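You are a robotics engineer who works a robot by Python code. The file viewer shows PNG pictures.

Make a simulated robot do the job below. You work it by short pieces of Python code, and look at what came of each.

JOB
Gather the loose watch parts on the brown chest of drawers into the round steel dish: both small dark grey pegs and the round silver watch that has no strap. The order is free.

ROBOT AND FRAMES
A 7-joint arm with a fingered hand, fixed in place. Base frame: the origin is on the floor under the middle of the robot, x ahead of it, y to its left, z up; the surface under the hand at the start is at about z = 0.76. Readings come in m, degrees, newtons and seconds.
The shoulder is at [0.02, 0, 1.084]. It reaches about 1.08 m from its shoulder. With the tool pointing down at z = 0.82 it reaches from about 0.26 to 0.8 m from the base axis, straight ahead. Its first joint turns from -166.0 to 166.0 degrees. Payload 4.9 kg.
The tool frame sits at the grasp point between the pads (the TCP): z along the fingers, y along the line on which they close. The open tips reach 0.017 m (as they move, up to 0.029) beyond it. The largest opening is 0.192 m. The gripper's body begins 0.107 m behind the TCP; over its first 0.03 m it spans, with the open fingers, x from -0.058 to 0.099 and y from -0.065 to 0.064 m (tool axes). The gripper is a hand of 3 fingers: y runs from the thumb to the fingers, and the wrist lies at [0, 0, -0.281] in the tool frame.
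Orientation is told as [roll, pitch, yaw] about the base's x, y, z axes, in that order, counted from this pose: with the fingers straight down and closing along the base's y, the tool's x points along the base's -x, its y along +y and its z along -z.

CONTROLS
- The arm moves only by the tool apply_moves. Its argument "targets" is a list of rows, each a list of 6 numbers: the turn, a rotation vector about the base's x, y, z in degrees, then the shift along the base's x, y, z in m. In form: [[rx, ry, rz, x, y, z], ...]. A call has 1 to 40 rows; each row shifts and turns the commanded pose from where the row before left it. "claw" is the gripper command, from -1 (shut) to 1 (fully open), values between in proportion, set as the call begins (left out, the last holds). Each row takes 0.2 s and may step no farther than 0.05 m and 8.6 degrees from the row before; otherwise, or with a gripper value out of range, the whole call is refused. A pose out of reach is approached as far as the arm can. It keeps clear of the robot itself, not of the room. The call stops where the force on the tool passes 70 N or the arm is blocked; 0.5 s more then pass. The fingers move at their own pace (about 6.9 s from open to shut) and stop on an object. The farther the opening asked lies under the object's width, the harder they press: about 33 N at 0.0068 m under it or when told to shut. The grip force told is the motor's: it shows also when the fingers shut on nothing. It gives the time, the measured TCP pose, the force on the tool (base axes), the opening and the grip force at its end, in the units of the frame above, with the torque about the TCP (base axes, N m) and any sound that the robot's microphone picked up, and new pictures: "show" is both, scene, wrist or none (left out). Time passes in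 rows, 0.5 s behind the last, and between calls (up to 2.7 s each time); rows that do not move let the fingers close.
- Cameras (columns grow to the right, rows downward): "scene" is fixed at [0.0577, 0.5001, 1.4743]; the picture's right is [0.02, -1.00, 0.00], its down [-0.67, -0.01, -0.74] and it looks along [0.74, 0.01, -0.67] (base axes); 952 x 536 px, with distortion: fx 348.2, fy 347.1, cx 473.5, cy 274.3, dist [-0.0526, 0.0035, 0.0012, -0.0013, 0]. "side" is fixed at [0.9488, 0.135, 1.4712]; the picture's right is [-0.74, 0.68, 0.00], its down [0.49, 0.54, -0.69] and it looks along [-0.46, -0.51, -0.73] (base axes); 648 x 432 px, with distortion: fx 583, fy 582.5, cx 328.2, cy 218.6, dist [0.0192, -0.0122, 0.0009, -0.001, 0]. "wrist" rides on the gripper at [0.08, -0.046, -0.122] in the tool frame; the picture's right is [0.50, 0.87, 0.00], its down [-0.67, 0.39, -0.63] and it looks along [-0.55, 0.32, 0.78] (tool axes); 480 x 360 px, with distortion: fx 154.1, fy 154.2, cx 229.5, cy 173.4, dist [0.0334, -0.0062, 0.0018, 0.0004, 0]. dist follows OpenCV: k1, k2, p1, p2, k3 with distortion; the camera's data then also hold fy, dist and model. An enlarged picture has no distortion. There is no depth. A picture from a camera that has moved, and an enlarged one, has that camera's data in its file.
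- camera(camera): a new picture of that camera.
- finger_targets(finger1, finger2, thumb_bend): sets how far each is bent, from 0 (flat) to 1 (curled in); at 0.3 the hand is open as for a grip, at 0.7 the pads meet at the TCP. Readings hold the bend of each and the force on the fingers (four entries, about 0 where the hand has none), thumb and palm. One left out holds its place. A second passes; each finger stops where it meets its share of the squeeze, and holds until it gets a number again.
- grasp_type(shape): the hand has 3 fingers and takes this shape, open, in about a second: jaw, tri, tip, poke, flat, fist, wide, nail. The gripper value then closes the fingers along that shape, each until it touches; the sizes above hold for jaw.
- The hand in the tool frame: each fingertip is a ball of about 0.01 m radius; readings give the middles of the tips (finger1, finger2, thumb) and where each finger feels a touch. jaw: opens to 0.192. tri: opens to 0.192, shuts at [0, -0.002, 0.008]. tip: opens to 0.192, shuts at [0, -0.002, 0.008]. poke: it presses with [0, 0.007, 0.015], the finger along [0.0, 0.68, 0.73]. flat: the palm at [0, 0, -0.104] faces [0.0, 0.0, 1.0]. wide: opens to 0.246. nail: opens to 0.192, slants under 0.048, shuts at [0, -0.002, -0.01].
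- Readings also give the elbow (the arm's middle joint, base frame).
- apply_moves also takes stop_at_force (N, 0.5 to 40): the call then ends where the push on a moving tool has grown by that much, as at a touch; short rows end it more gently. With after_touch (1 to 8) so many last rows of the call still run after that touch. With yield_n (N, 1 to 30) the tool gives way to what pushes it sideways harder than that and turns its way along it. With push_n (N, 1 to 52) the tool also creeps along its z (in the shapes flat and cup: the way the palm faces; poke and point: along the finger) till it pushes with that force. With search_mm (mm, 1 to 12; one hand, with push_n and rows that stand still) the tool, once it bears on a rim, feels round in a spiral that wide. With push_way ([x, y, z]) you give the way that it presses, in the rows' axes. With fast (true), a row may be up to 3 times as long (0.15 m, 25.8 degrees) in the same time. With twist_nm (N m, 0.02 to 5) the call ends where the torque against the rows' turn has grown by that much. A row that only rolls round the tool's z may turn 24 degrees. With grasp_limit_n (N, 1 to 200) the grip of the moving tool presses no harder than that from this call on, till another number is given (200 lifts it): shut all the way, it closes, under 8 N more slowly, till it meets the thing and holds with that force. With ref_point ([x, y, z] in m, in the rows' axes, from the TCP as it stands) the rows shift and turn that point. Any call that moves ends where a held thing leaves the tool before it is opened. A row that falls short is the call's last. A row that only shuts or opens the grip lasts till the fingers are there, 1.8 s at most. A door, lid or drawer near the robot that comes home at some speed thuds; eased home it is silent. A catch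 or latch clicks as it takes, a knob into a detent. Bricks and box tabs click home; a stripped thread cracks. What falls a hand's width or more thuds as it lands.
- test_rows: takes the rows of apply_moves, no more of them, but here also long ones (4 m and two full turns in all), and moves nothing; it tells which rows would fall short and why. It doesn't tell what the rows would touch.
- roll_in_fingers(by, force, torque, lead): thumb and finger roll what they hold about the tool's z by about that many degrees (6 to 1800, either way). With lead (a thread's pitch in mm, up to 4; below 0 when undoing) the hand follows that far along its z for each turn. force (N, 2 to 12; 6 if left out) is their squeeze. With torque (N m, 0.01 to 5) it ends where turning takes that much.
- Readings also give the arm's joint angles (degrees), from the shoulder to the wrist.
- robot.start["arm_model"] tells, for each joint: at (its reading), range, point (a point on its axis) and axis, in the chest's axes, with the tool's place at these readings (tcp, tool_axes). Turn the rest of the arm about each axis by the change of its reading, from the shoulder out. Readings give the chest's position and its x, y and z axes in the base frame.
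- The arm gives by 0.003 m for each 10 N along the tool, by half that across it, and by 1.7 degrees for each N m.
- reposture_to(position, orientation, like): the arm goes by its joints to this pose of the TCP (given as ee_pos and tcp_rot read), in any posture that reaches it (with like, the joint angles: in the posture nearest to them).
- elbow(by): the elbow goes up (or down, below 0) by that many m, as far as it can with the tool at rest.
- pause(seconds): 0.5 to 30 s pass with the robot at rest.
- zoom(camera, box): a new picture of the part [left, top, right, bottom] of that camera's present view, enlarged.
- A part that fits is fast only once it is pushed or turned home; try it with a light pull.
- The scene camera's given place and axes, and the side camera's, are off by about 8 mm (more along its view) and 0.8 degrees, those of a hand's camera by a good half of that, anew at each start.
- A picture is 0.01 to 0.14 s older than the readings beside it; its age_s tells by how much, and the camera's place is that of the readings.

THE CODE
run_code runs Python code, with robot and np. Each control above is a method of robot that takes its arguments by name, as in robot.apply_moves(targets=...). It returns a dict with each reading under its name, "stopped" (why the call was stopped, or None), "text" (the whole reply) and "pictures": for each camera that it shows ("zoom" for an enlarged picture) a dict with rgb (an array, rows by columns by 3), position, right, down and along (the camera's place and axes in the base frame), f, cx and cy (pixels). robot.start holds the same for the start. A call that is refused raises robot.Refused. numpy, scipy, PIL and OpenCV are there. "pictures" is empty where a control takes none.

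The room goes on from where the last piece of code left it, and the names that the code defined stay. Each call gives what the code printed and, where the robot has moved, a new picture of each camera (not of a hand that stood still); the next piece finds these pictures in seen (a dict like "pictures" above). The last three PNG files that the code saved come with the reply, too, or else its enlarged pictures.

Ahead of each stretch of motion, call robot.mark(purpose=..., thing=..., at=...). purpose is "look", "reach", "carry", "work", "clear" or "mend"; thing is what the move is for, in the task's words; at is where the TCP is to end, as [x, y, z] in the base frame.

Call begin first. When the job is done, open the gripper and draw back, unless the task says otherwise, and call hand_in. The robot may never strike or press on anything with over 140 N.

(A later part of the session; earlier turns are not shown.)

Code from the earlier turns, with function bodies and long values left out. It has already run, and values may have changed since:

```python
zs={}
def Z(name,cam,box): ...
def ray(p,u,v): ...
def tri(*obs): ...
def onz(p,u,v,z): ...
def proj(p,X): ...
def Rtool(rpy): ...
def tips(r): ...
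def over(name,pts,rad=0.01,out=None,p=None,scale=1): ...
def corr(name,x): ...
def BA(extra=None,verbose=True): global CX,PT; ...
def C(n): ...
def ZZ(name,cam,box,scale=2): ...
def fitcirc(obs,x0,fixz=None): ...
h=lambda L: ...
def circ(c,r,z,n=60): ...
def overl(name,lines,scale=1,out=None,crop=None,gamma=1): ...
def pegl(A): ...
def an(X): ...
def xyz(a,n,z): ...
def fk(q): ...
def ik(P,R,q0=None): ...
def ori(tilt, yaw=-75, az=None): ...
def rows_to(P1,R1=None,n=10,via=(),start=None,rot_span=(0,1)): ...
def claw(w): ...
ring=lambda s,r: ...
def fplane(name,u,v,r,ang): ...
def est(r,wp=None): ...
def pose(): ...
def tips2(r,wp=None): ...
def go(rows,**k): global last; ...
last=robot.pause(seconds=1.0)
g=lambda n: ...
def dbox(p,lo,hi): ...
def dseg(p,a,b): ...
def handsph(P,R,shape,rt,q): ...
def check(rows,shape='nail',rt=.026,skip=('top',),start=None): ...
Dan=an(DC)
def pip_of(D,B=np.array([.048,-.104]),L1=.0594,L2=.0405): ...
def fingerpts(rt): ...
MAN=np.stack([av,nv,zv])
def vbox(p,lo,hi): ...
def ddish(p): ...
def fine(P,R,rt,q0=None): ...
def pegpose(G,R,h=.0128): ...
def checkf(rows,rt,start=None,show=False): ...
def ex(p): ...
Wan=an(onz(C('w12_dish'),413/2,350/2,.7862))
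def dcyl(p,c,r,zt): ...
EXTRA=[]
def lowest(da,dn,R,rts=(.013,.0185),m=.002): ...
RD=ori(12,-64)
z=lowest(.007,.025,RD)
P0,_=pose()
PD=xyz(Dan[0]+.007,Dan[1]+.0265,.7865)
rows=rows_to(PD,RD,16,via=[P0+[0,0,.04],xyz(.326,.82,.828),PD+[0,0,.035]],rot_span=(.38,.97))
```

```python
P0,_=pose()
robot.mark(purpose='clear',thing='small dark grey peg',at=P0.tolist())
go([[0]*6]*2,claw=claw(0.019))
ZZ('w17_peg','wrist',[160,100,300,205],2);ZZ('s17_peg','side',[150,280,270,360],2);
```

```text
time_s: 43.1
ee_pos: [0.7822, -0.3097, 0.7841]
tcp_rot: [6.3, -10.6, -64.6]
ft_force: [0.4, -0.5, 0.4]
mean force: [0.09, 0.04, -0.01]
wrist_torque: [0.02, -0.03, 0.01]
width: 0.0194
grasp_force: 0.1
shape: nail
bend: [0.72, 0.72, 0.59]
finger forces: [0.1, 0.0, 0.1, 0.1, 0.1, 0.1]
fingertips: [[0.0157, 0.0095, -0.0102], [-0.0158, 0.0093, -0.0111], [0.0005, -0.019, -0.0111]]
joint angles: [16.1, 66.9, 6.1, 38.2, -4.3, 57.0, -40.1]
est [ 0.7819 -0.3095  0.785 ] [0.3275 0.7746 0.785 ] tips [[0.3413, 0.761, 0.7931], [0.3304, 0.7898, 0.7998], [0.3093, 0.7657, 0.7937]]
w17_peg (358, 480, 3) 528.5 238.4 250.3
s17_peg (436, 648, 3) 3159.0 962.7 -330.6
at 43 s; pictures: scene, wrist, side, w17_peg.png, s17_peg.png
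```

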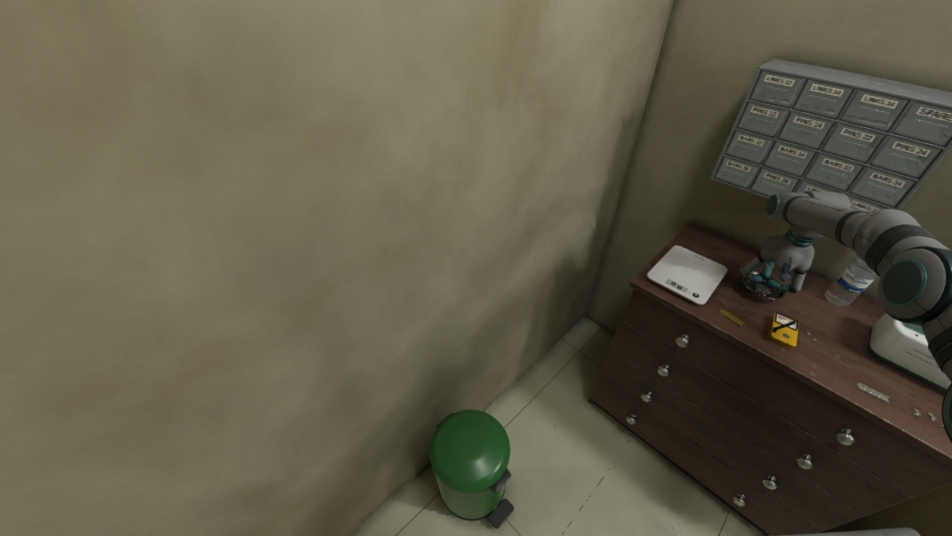

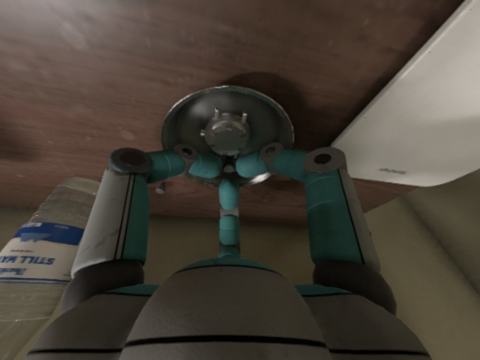

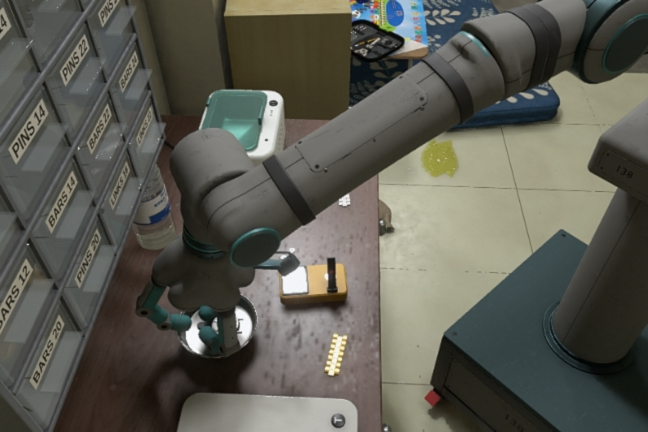

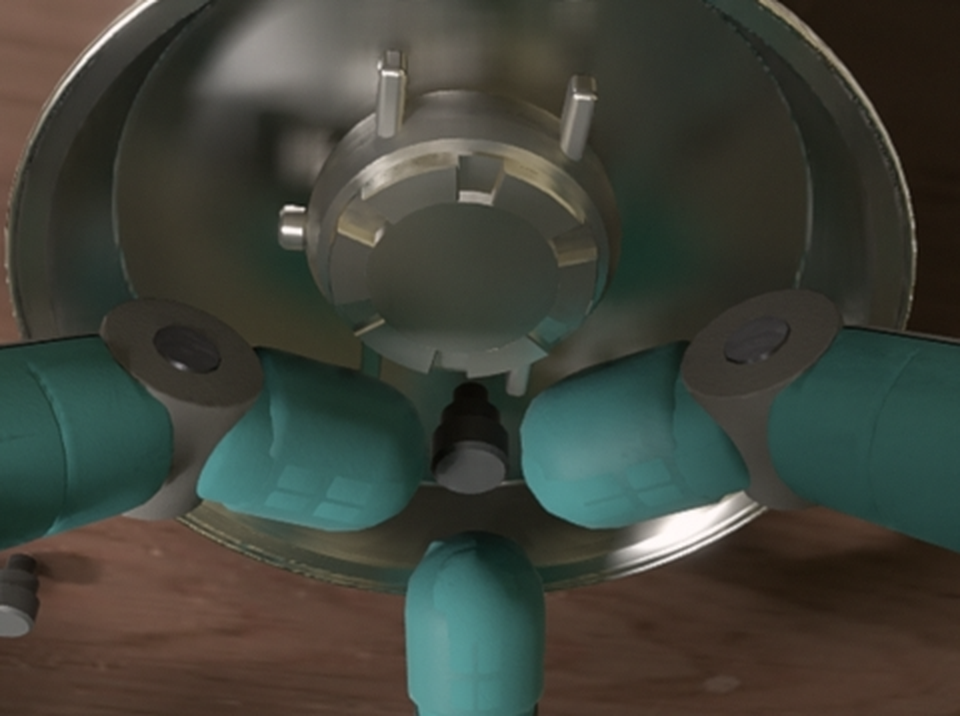

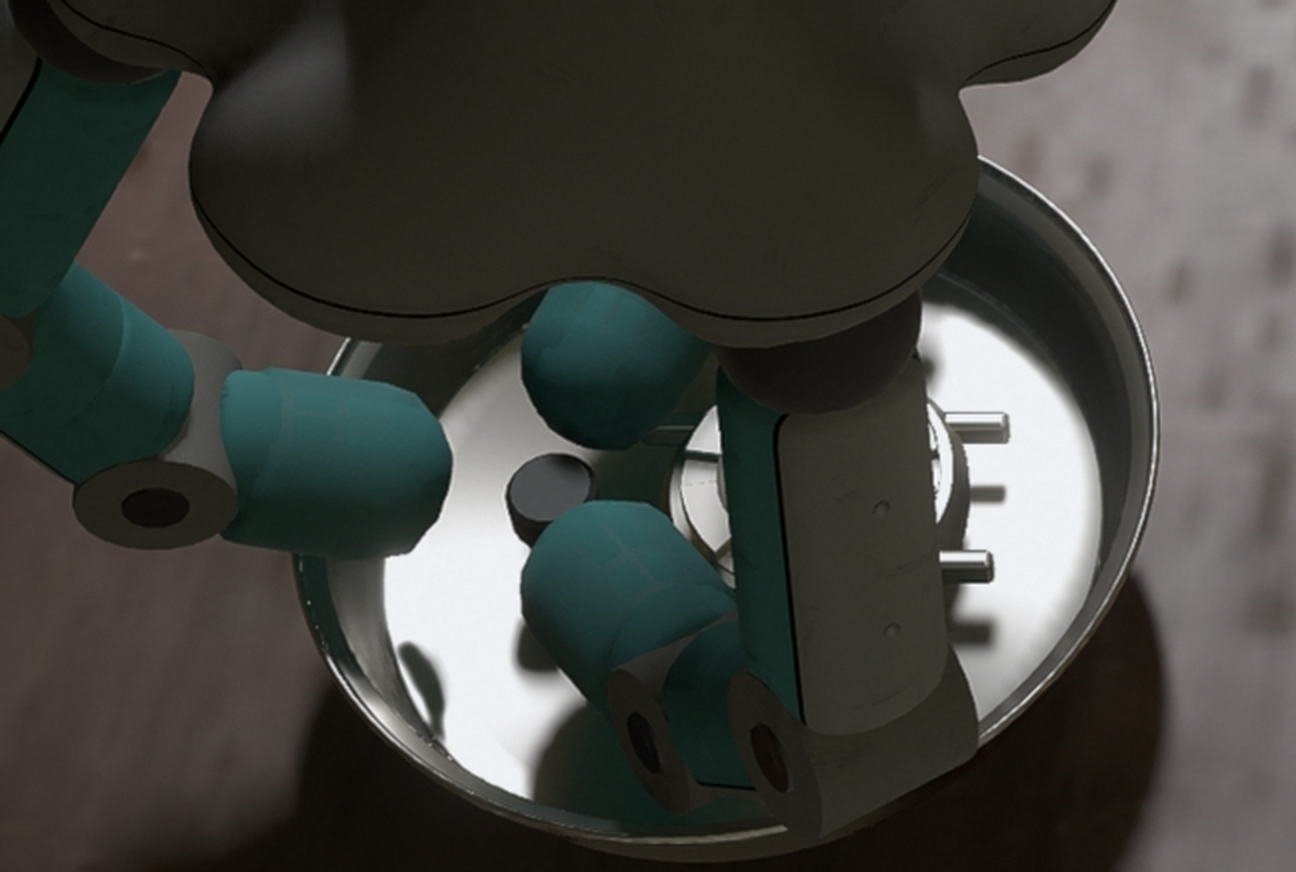

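```python
t=tri((C('w17_peg'),470/2,471/2),(C('s17_peg'),551/2,487/2));P1an=an(t[0]);print('peg in dish',t,P1an)
RA=ori(26,-93.5,-63.5);hA=RA[:,2]*[1,1,0];hA/=np.linalg.norm(hA)
GA=pegpose(PT['pegA'],RA,.0145)-hA*.0015
HA=GA+[0,0,.020]-hA*.004
P0,_=pose()
rows=rows_to(HA,RA,16,via=[P0+[0,0,.042],HA+[0,0,.045]-hA*.022],rot_span=(0.06,.85))
checkf(rows,.022,show=True);print(robot.test_rows(targets=rows)['text']);check(rows,rt=.022);print(fine(GA,RA,.022),fine(GA,RA,.013))
```

```text
peg in dish (array([ 0.7779, -0.3082,  0.7896]), [0.0003, 0.0003]) [0.3256 0.7708 0.7896]
cab dish top bottle reach a n z
[[0.0293 0.0037 0.0238 0.13   0.     0.3273 0.7747 0.788 ]
 [0.0311 0.0075 0.0283 0.131  0.     0.3266 0.7752 0.7926]
 [0.0337 0.013  0.0336 0.131  0.     0.3247 0.7767 0.7981]
 [0.0362 0.0183 0.0392 0.131  0.     0.321  0.7793 0.804 ]
 [0.0363 0.0212 0.0443 0.129  0.     0.3154 0.7835 0.8095]
 [0.034  0.0217 0.0485 0.124  0.     0.308  0.7892 0.814 ]
 [0.0314 0.022  0.0513 0.111  0.     0.299  0.7962 0.8171]
 [0.0285 0.0235 0.0523 0.097  0.     0.289  0.8042 0.8185]
 [0.0256 0.0218 0.0514 0.084  0.     0.2789 0.8127 0.8179]
 [0.0213 0.0213 0.0488 0.071  0.     0.2695 0.821  0.8155]
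 [0.0189 0.0163 0.0445 0.061  0.     0.2613 0.8288 0.8115]
 [0.02   0.0156 0.039  0.053  0.     0.2548 0.8355 0.8062]
 [0.019  0.0175 0.0331 0.048  0.     0.2502 0.841  0.8004]
 [0.0156 0.0176 0.0273 0.045  0.     0.2474 0.8451 0.7947]
 [0.0129 0.0158 0.0225 0.044  0.     0.2459 0.8479 0.7899]
 [0.0114 0.0139 0.0194 0.044  0.     0.2452 0.8495 0.7867]]
every row is in reach
fingertips at the last pose, as now bent (base frame): [[0.786, -0.402, 0.792], [0.783, -0.431, 0.804], [0.757, -0.416, 0.792]]
{'tester': (0.0585, 'cam', 15), 'tarm': (0.0762, 'cam', 0), 'cleaner': (0.1295, 'th2', 15), 'bottle': (0.042, 'f22', 15), 'cab': (0.0074, 'wrist', 15), 'scale': (0.0246, 'f11', 0), 'rim': (0.0031, 'f11', 0)} [ 19.  69.   9.  37. -24.  49.  -3.]
{'cab': np.float64(0.0106), 'dish': {'f1': 0.0066, 'f2': 0.0798, 'th': 0.0519}, 'top': {'f1': -0.0006, 'f2': 0.0138, 'th': -0.0006}, 'bot': np.float64(0.044), 'reach': np.float64(0.0), 'q': [19.0, 72.0, 10.0, 33.0, -24.0, 49.0, -3.0]} {'cab': np.float64(0.0106), 'dish': {'f1': 0.0075, 'f2': 0.0724, 'th': 0.0499}, 'top': {'f1': 0.0013, 'f2': 0.0099, 'th': 0.0013}, 'bot': np.float64(0.044), 'reach': np.float64(0.0), 'q': [19.0, 72.0, 10.0, 33.0, -24.0, 49.0, -3.0]}
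at 43 s; pictures: scene, wrist, side
```

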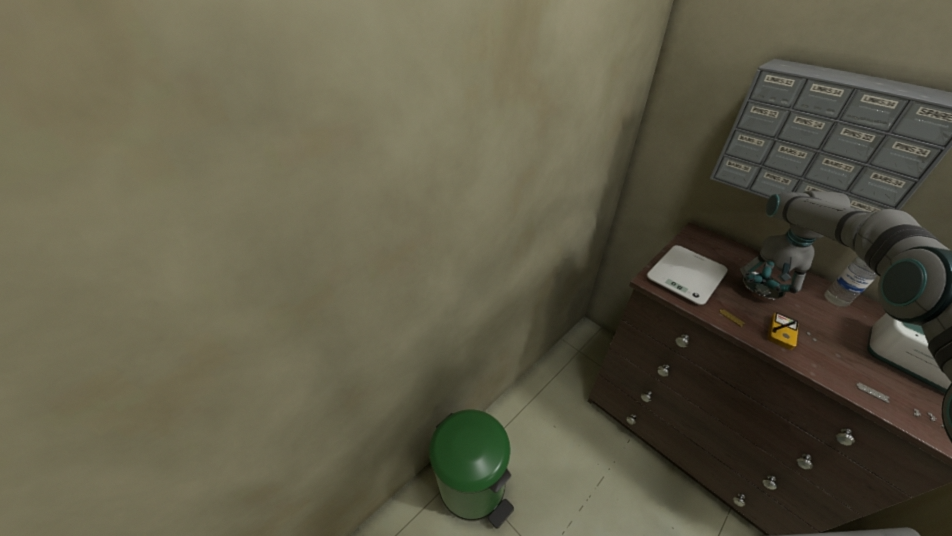

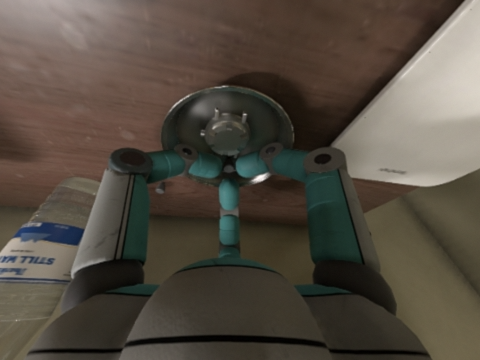

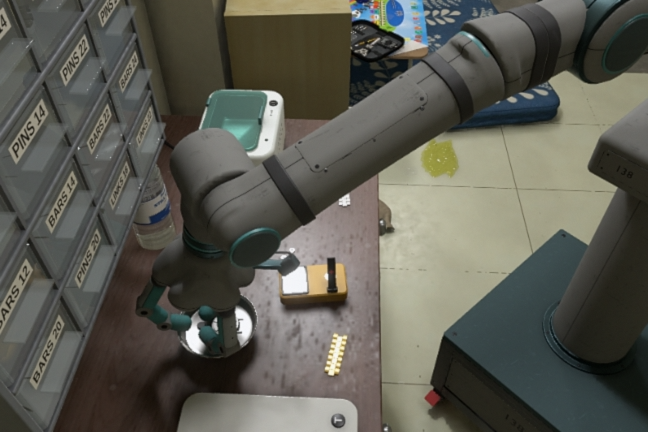

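```python
robot.mark(purpose='reach',thing='small dark grey peg',at=GA.tolist())
go(rows,claw=claw(0.024))
r18=last
ZZ('w18_peg','wrist',[185,125,275,193],2);ZZ('c18_peg','scene',[740,250,840,310],1);
overl('w18_peg',[circ(PT['pegA'],.005,.7755)],2,out='w18_peg.png')
```

```text
time_s: 46.7
ee_pos: [0.7778, -0.4201, 0.7856]
tcp_rot: [13.5, -22.3, -95.8]
ft_force: [0.1, -0.2, 0.5]
wrist_torque: [0.03, 0.02, -0.02]
width: 0.0246
grasp_force: 0.0
shape: nail
bend: [0.71, 0.71, 0.58]
finger forces: [0.0, 0.0, 0.0, 0.0, 0.0, 0.0]
fingertips: [[0.0178, 0.0114, -0.0111], [-0.0185, 0.0109, -0.011], [-0.0001, -0.0214, -0.011]]
joint angles: [19.2, 68.8, 8.5, 36.7, -23.7, 49.2, -3.1]
est [ 0.7779 -0.4205  0.7874] [0.2455 0.8496 0.7874] tips [[0.2677, 0.8427, 0.7931], [0.2411, 0.8634, 0.8067], [0.2325, 0.83, 0.7927]]
w18_peg (358, 480, 3) 813.2 237.6 254.9
c18_peg (537, 952, 3) 2851.4 -2261.0 223.1
at 47 s; pictures: scene, wrist, side, c18_peg.png, w18_peg.png
```

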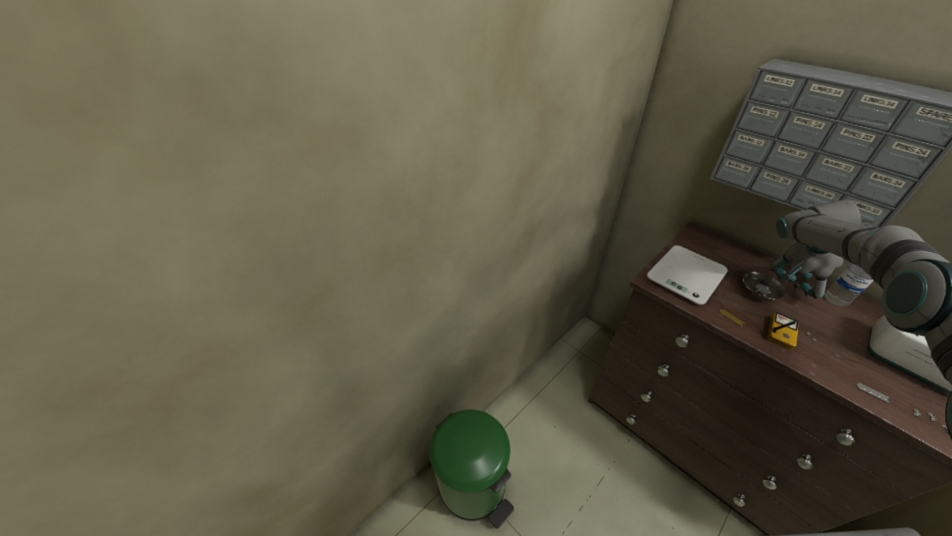

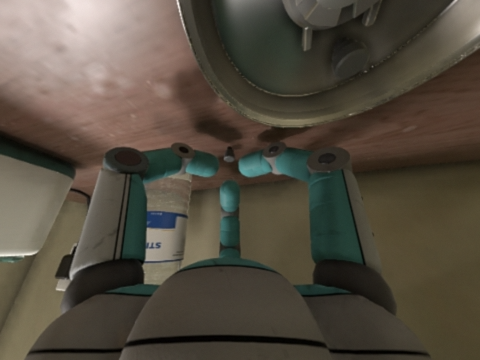

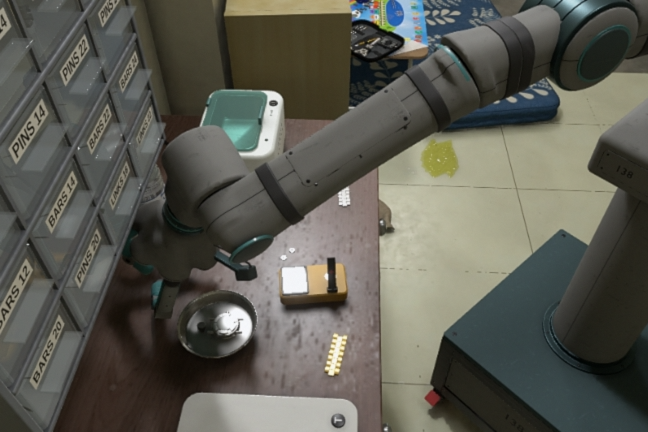

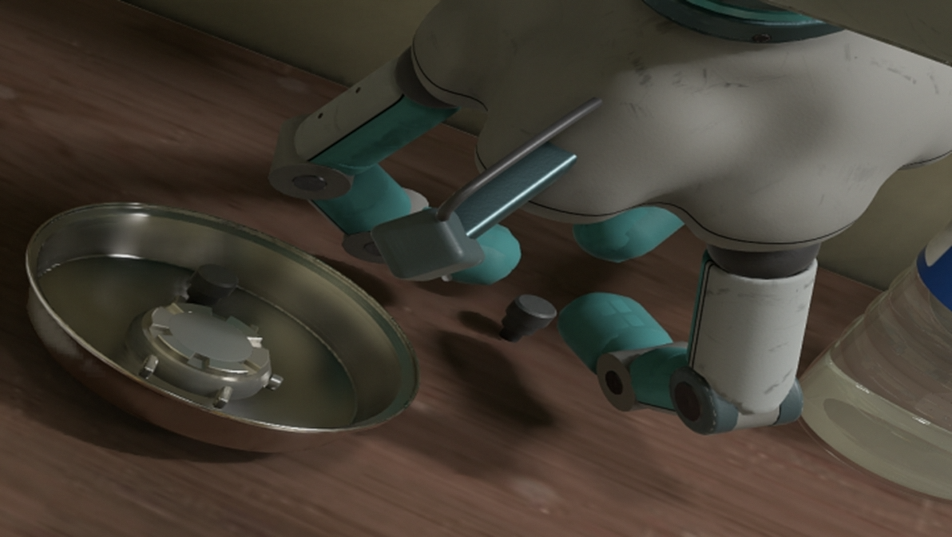

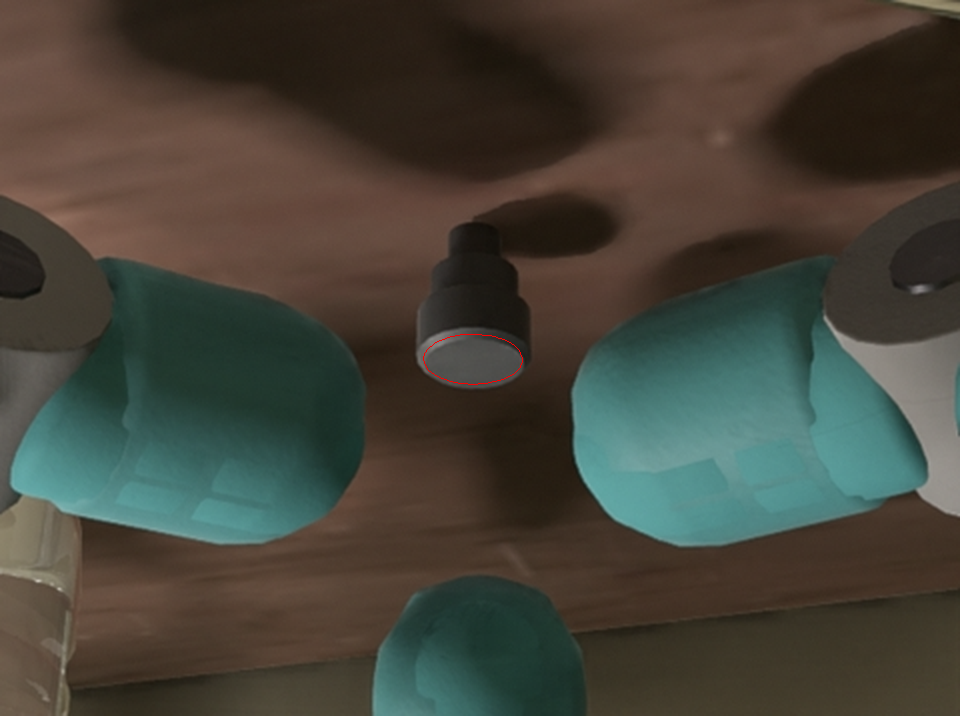

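```python
GA=pegpose(PT['pegA'],RA,.0135)-hA*.0018
robot.mark(purpose='reach',thing='small dark grey peg',at=GA.tolist())
go(rows_to(GA,RA,7,via=[GA+[0,0,.012]]),stop_at_force=2.5)
ZZ('w19_peg','wrist',[185,130,275,198],2);ZZ('c19_peg','scene',[750,255,840,310],1);
```

```text
time_s: 49.1
ee_pos: [0.7796, -0.4248, 0.7654]
tcp_rot: [13.5, -22.4, -96.2]
ft_force: [-0.5, -0.4, 1.9]
wrist_torque: [0.02, 0.05, 0.01]
width: 0.0236
grasp_force: 0.1
shape: nail
bend: [0.71, 0.71, 0.58]
finger forces: [1.0, 0.1, 0.0, 0.0, 0.9, 0.0]
fingertips: [[0.0177, 0.0102, -0.0104], [-0.0185, 0.0109, -0.011], [-0.0011, -0.0222, -0.0087]]
touch: [[0.0242, 0.0072, -0.0009], -, [0.0056, -0.025, -0.0005]]
joint angles: [19.4, 73.0, 7.1, 33.8, -23.7, 49.6, -2.9]
stopped in row 7: the force on the tool changed by as much as was asked; the commanded pose now lies on the row's line, as far along as the tool got
est [ 0.7799 -0.425   0.7669] [0.2437 0.8541 0.7669] tips [[0.2649, 0.847, 0.7717], [0.2392, 0.8679, 0.7862], [0.2293, 0.8355, 0.7704]]
w19_peg (358, 480, 3) 814.2 237.6 228.7
c19_peg (537, 952, 3) 3152.8 -2600.6 193.9
at 49 s; pictures: scene, wrist, side, w19_peg.png, c19_peg.png
```

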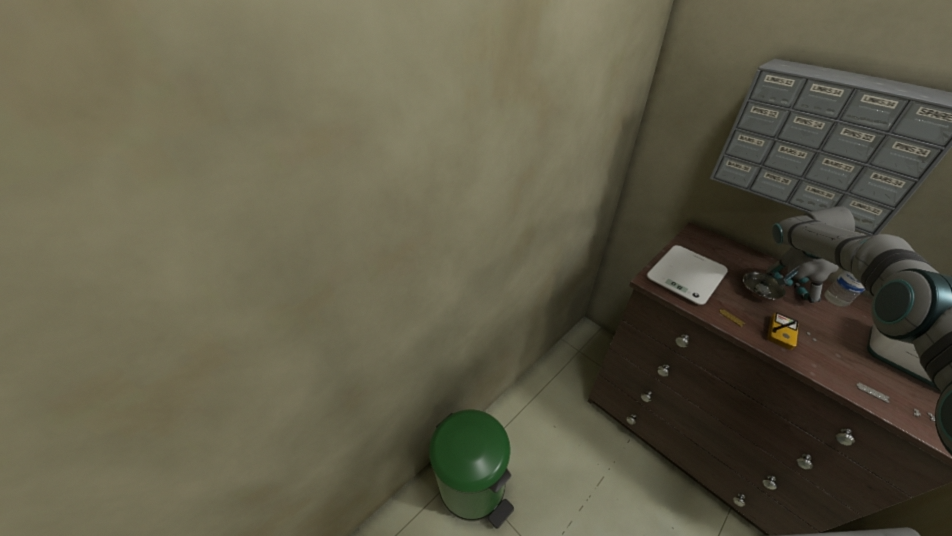

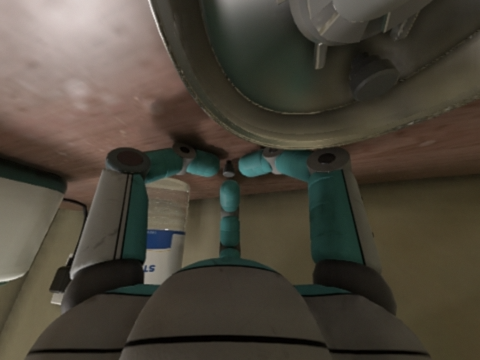

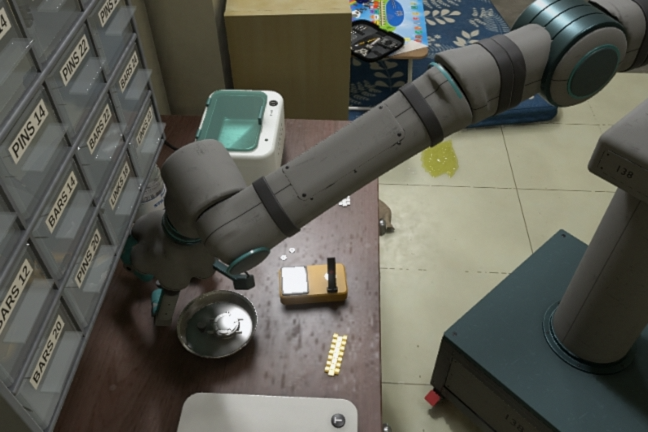

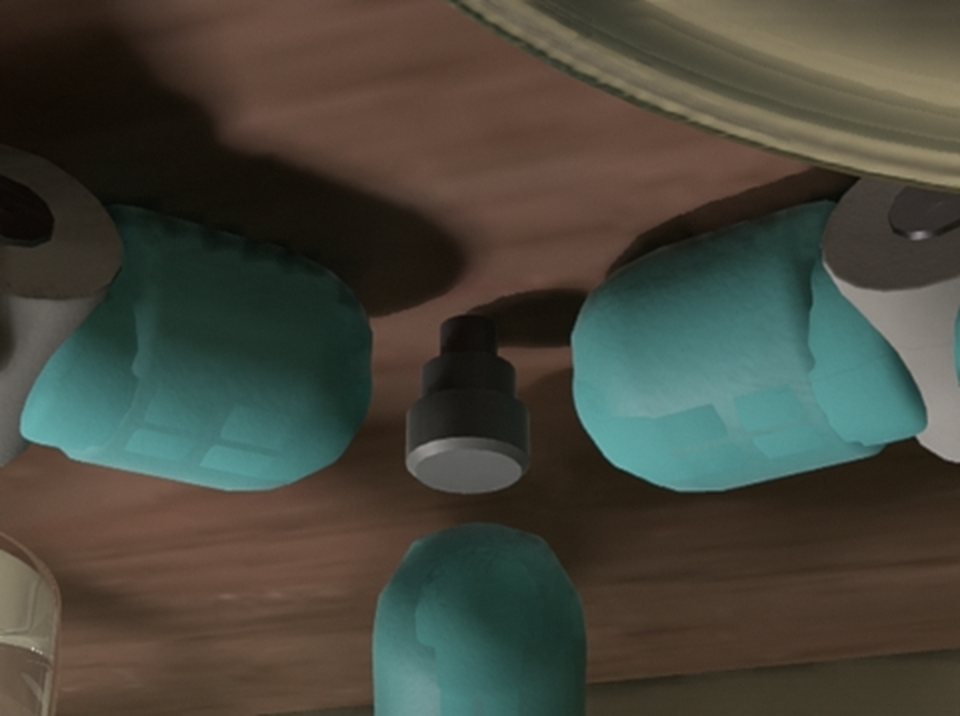

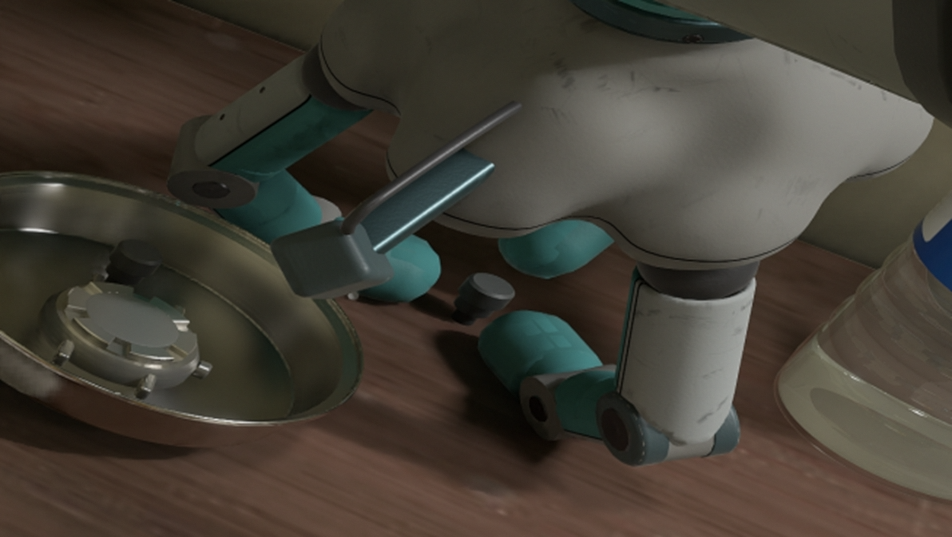

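```python
rt_=zs['w19_peg']['right']*[1,1,0]
d=-rt_*.0005-hA*.0007
P0,_=pose()
robot.mark(purpose='reach',thing='small dark grey peg',at=(P0+d+[0,0,-.002]).tolist())
go([[0,0,0,*(d*.6+[0,0,-.0008])],[0,0,0,*(d*.4+[0,0,-.0008])],[0,0,0,0,0,-.0005]]+[[0]*6]*4,claw=-1,grasp_limit_n=5)
ZZ('w20_peg','wrist',[185,130,275,198],2);ZZ('s20_dish','side',[160,285,274,361],2)
EXTRA=[lambda p:dcyl(p,P1an,.006,.7895)]
for tl,yw in ((12,-95),(12,-110),(12,-125),(8,-110)):
  print(tl,yw,[(da,dn,float(lowest(da,dn,ori(tl,yw)))) for da,dn in ((-.016,.027),(-.021,.023),(-.026,.018),(-.030,.012))])
```

```text
time_s: 51.5
ee_pos: [0.7785, -0.4229, 0.7643]
tcp_rot: [13.6, -22.1, -96.3]
ft_force: [0.7, 0.7, 2.4]
mean force: [0.19, 0.47, 2.06]
wrist_torque: [0.09, -0.08, -0.02]
width: 0.0083
grasp_force: 4.5
shape: nail
bend: [0.74, 0.74, 0.62]
finger forces: [6.0, 3.9, 0.0, 0.0, 3.0, 0.1]
fingertips: [[0.0111, 0.0069, -0.0115], [-0.0129, 0.0073, -0.0103], [-0.0001, -0.013, -0.0104]]
touch: [[0.0048, 0.0029, -0.0071], [-0.0056, 0.0032, -0.0088], [0.001, -0.0048, -0.0091]]
joint angles: [19.4, 72.5, 7.6, 34.4, -23.8, 49.0, -2.6]
est [ 0.7784 -0.4234  0.7647] [0.2438 0.8519 0.7647] tips [[0.2582, 0.8457, 0.7723], [0.2408, 0.8602, 0.7804], [0.2365, 0.8385, 0.7712]]
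w20_peg (358, 480, 3) 814.2 237.6 228.7
s20_dish (436, 648, 3) 3323.6 955.9 -376.1
12 -95 [(-0.016, 0.027, 0.794), (-0.021, 0.023, 0.793), (-0.026, 0.018, 0.79), (-0.03, 0.012, 0.792)]
12 -110 [(-0.016, 0.027, 0.794), (-0.021, 0.023, 0.794), (-0.026, 0.018, 0.793), (-0.03, 0.012, 0.79)]
12 -125 [(-0.016, 0.027, 0.794), (-0.021, 0.023, 0.794), (-0.026, 0.018, 0.793), (-0.03, 0.012, 0.791)]
8 -110 [(-0.016, 0.027, 0.794), (-0.021, 0.023, 0.794), (-0.026, 0.018, 0.792), (-0.03, 0.012, 0.79)]
at 52 s; pictures: scene, wrist, side, w20_peg.png, s20_dish.png
```

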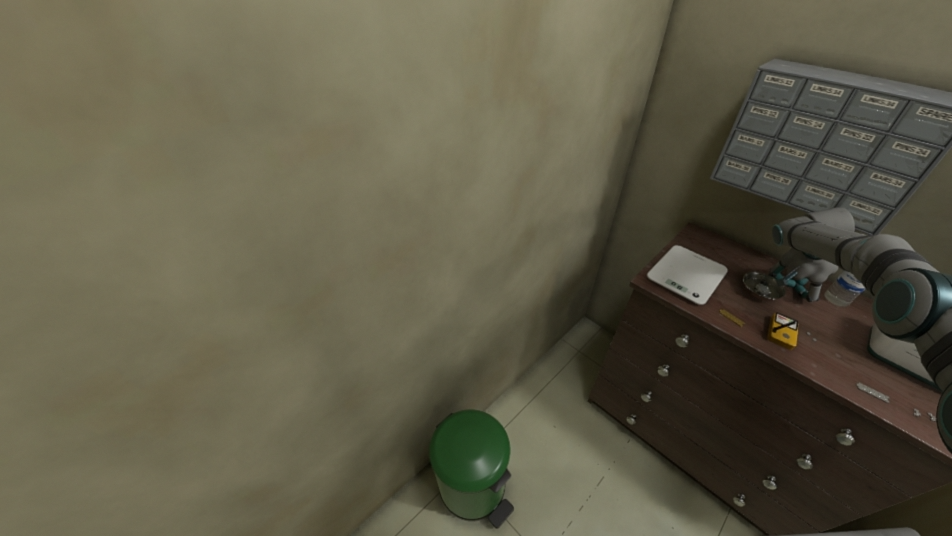

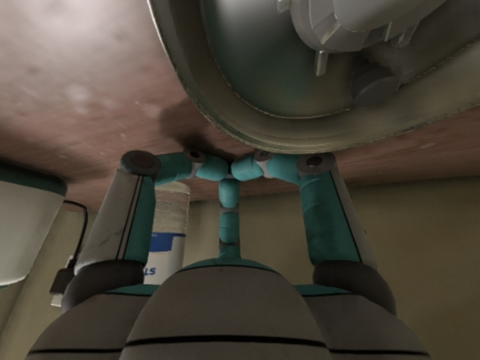

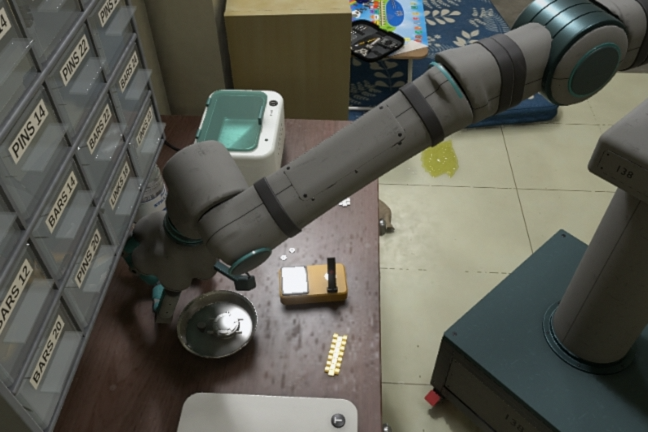

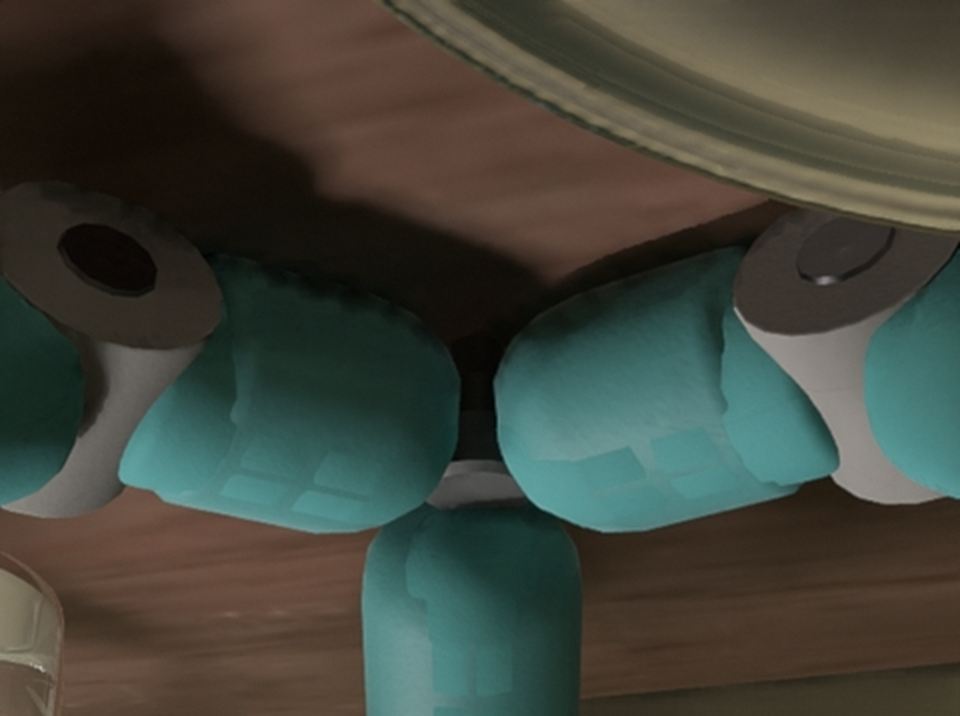

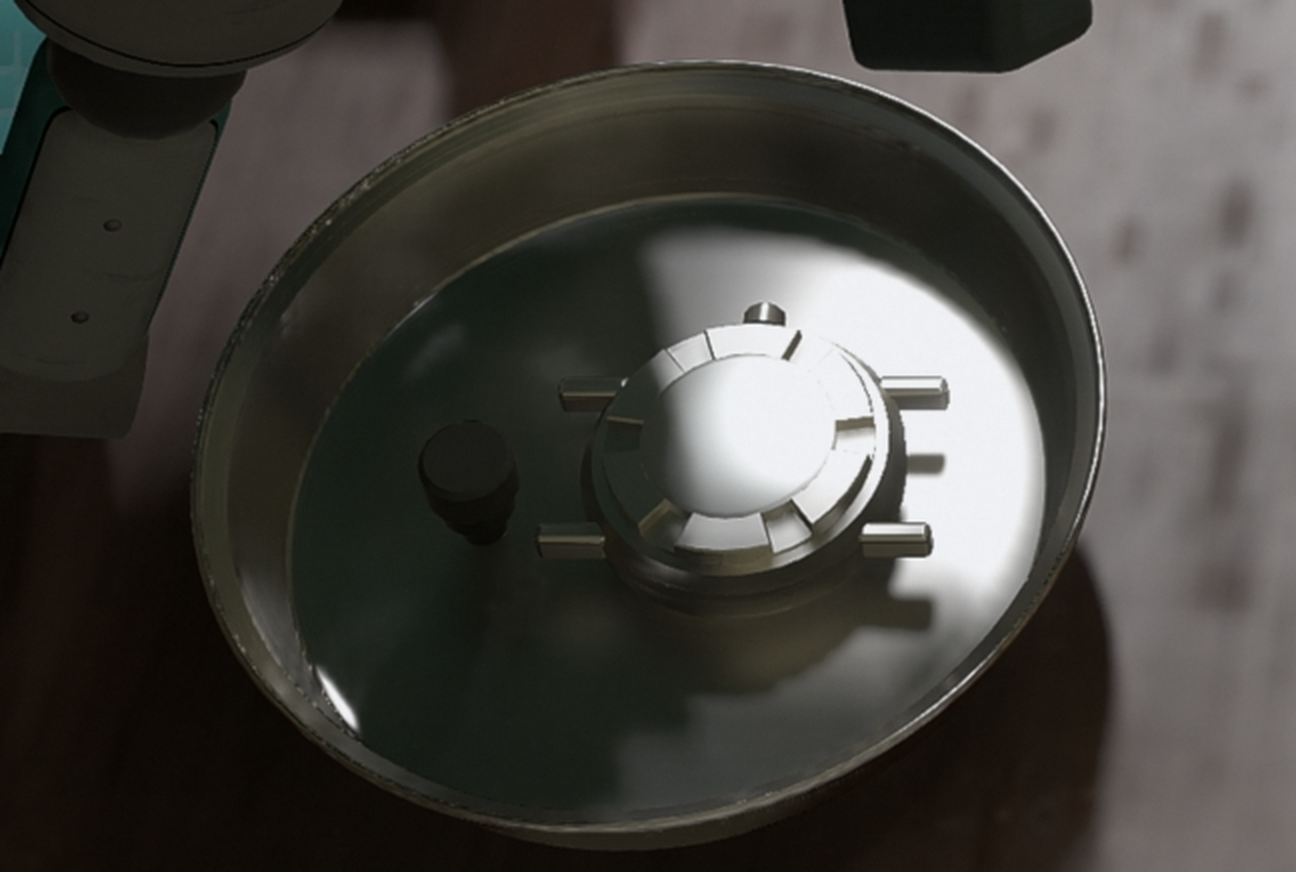

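```python
RD=ori(14,-93.5);z=lowest(-.025,.018,RD);print(z)
PD=xyz(Dan[0]-.025,Dan[1]+.018,z-.001)
P0,_=pose()
rows=rows_to(PD,RD,16,via=[P0+[0,0,.04],xyz(.262,.82,.83),PD+[0,0,.035]],rot_span=(.38,.97))
checkf(rows,.013);t=robot.test_rows(targets=rows)['text'];print(t)
assert t.startswith('every row')
robot.mark(purpose='carry',thing='small dark grey peg',at=PD.tolist())
go(rows)
ZZ('w21_peg','wrist',[170,100,310,205],2);ZZ('s21_peg','side',[150,270,270,350],2);
```

```text
0.791
cab dish top bottle reach a n z
(array([0.0097, 0.0038, 0.0031, 0.043 ]), np.float64(0.0))
every row is in reach
fingertips at the last pose, as now bent (base frame): [[0.761, -0.314, 0.798], [0.759, -0.338, 0.803], [0.74, -0.324, 0.798]]
time_s: 55.2
ee_pos: [0.7552, -0.3265, 0.7881]
tcp_rot: [7.1, -12.0, -94.1]
ft_force: [0.0, 0.0, 0.0]
wrist_torque: [0.0, -0.01, 0.02]
width: 0.008
grasp_force: 3.1
shape: nail
bend: [0.74, 0.74, 0.62]
finger forces: [3.3, 2.2, 0.0, 0.1, 3.1, 0.1]
fingertips: [[0.012, 0.0056, -0.0104], [-0.0122, 0.0085, -0.0113], [-0.0003, -0.0136, -0.0105]]
touch: [[0.005, 0.0033, -0.0059], [-0.0066, 0.004, -0.0089], [0.0015, -0.0053, -0.0079]]
joint angles: [15.6, 62.2, 9.9, 42.4, -12.4, 56.7, -6.1]
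est [ 0.755  -0.3268  0.7888] [0.2962 0.7675 0.7888] tips [[0.3097, 0.7617, 0.797], [0.2937, 0.779, 0.8033], [0.2878, 0.7553, 0.7974]]
w21_peg (358, 480, 3) 528.5 204.6 250.3
s21_peg (436, 648, 3) 3159.0 962.7 -276.5
at 55 s; pictures: scene, wrist, side, w21_peg.png, s21_peg.png
```

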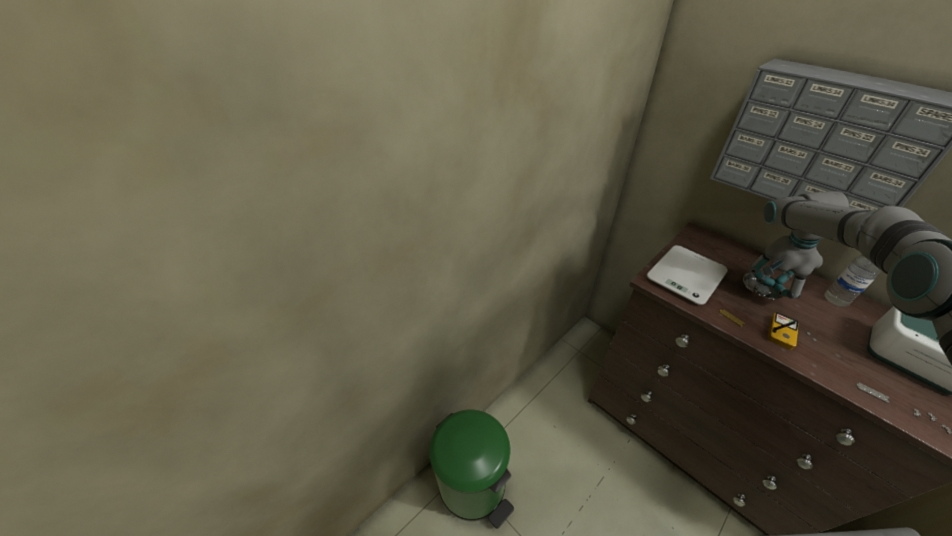

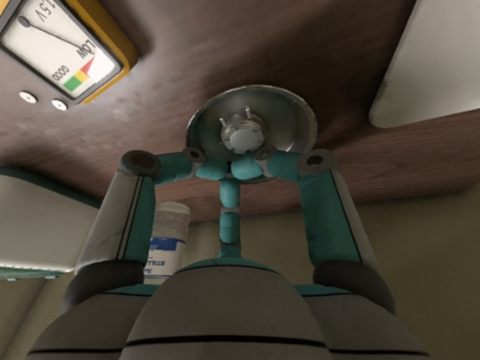

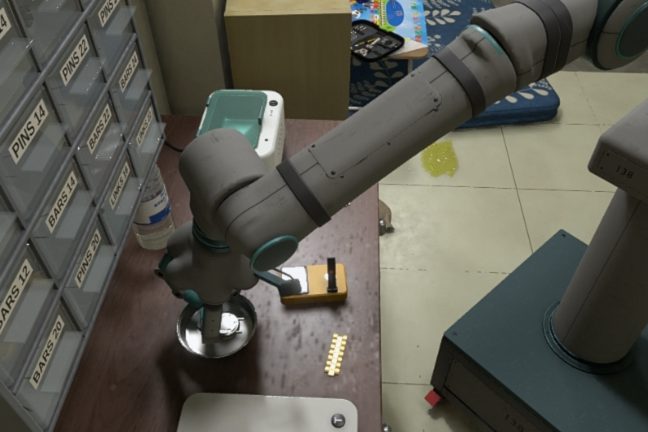

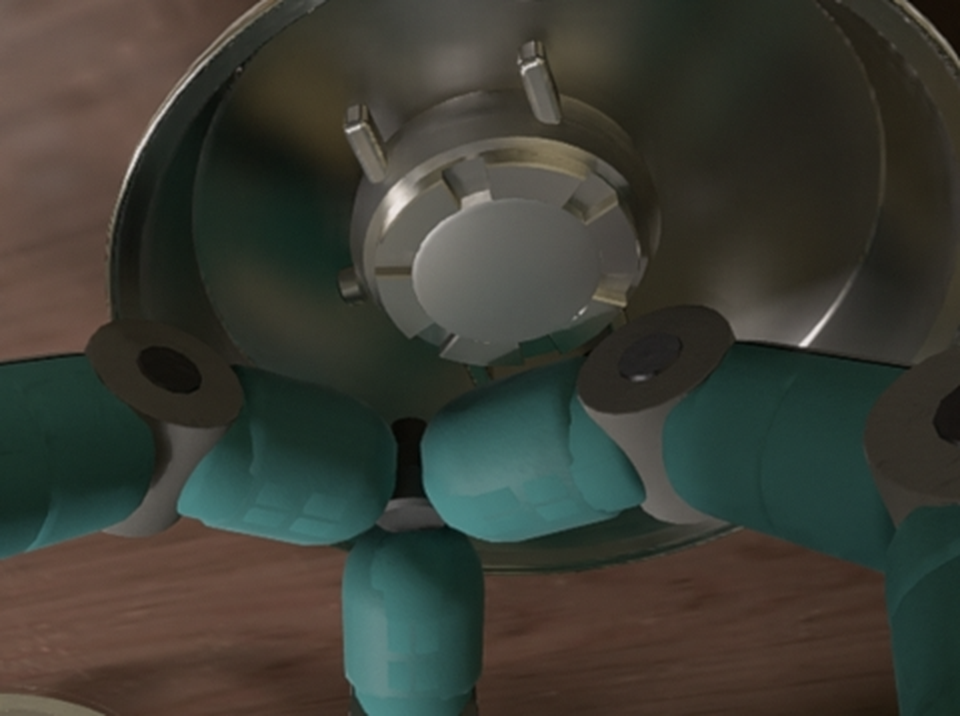

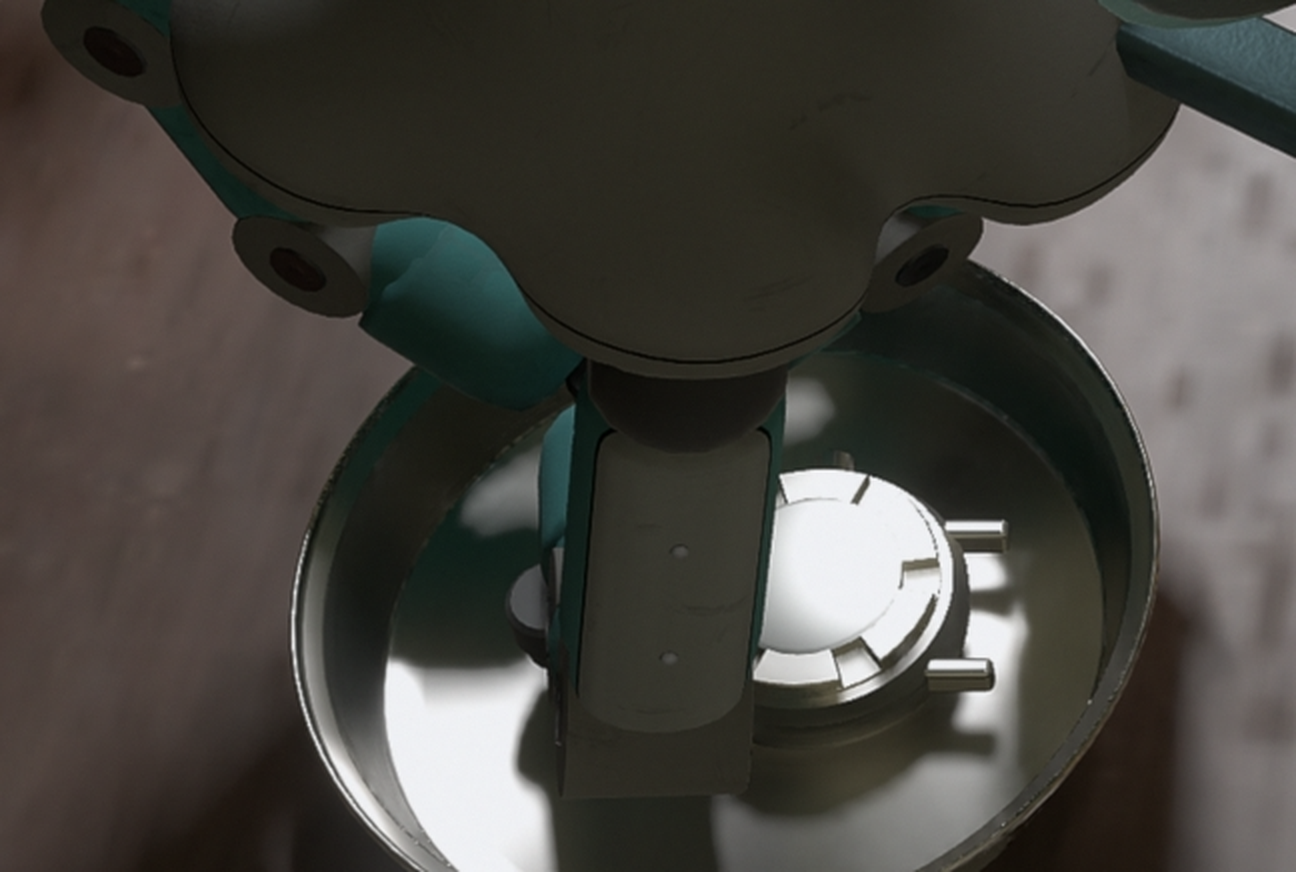

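```python
P0,_=pose()
robot.mark(purpose='clear',thing='small dark grey peg',at=P0.tolist())
go([[0]*6]*2,claw=claw(0.018))
ZZ('w22_peg','wrist',[170,100,310,205],2);ZZ('c22_peg','scene',[735,255,815,305],1);
```

```text
time_s: 56.3
ee_pos: [0.7553, -0.3264, 0.7885]
tcp_rot: [7.1, -12.0, -94.1]
ft_force: [0.2, 0.8, 1.5]
mean force: [0.2, 0.09, 0.46]
wrist_torque: [0.01, 0.05, -0.01]
width: 0.0177
grasp_force: 0.0
shape: nail
bend: [0.72, 0.72, 0.6]
finger forces: [0.0, 0.0, 0.0, 0.0, 1.1, 0.0]
fingertips: [[0.0164, 0.0087, -0.0094], [-0.0158, 0.0096, -0.0105], [0.0005, -0.0183, -0.0116]]
touch: [-, -, [0.0017, -0.0451, -0.0072]]
joint angles: [15.6, 62.2, 9.9, 42.3, -12.4, 56.8, -6.1]
est [ 0.7551 -0.3269  0.7893] [0.2963 0.7676 0.7893] tips [[0.315, 0.7615, 0.7961], [0.2917, 0.7823, 0.804], [0.2855, 0.7511, 0.7983]]
w22_peg (358, 480, 3) 528.5 204.6 250.3
c22_peg (537, 952, 3) 3522.4 -2724.7 212.0
at 56 s; pictures: scene, wrist, side, w22_peg.png, c22_peg.png
```

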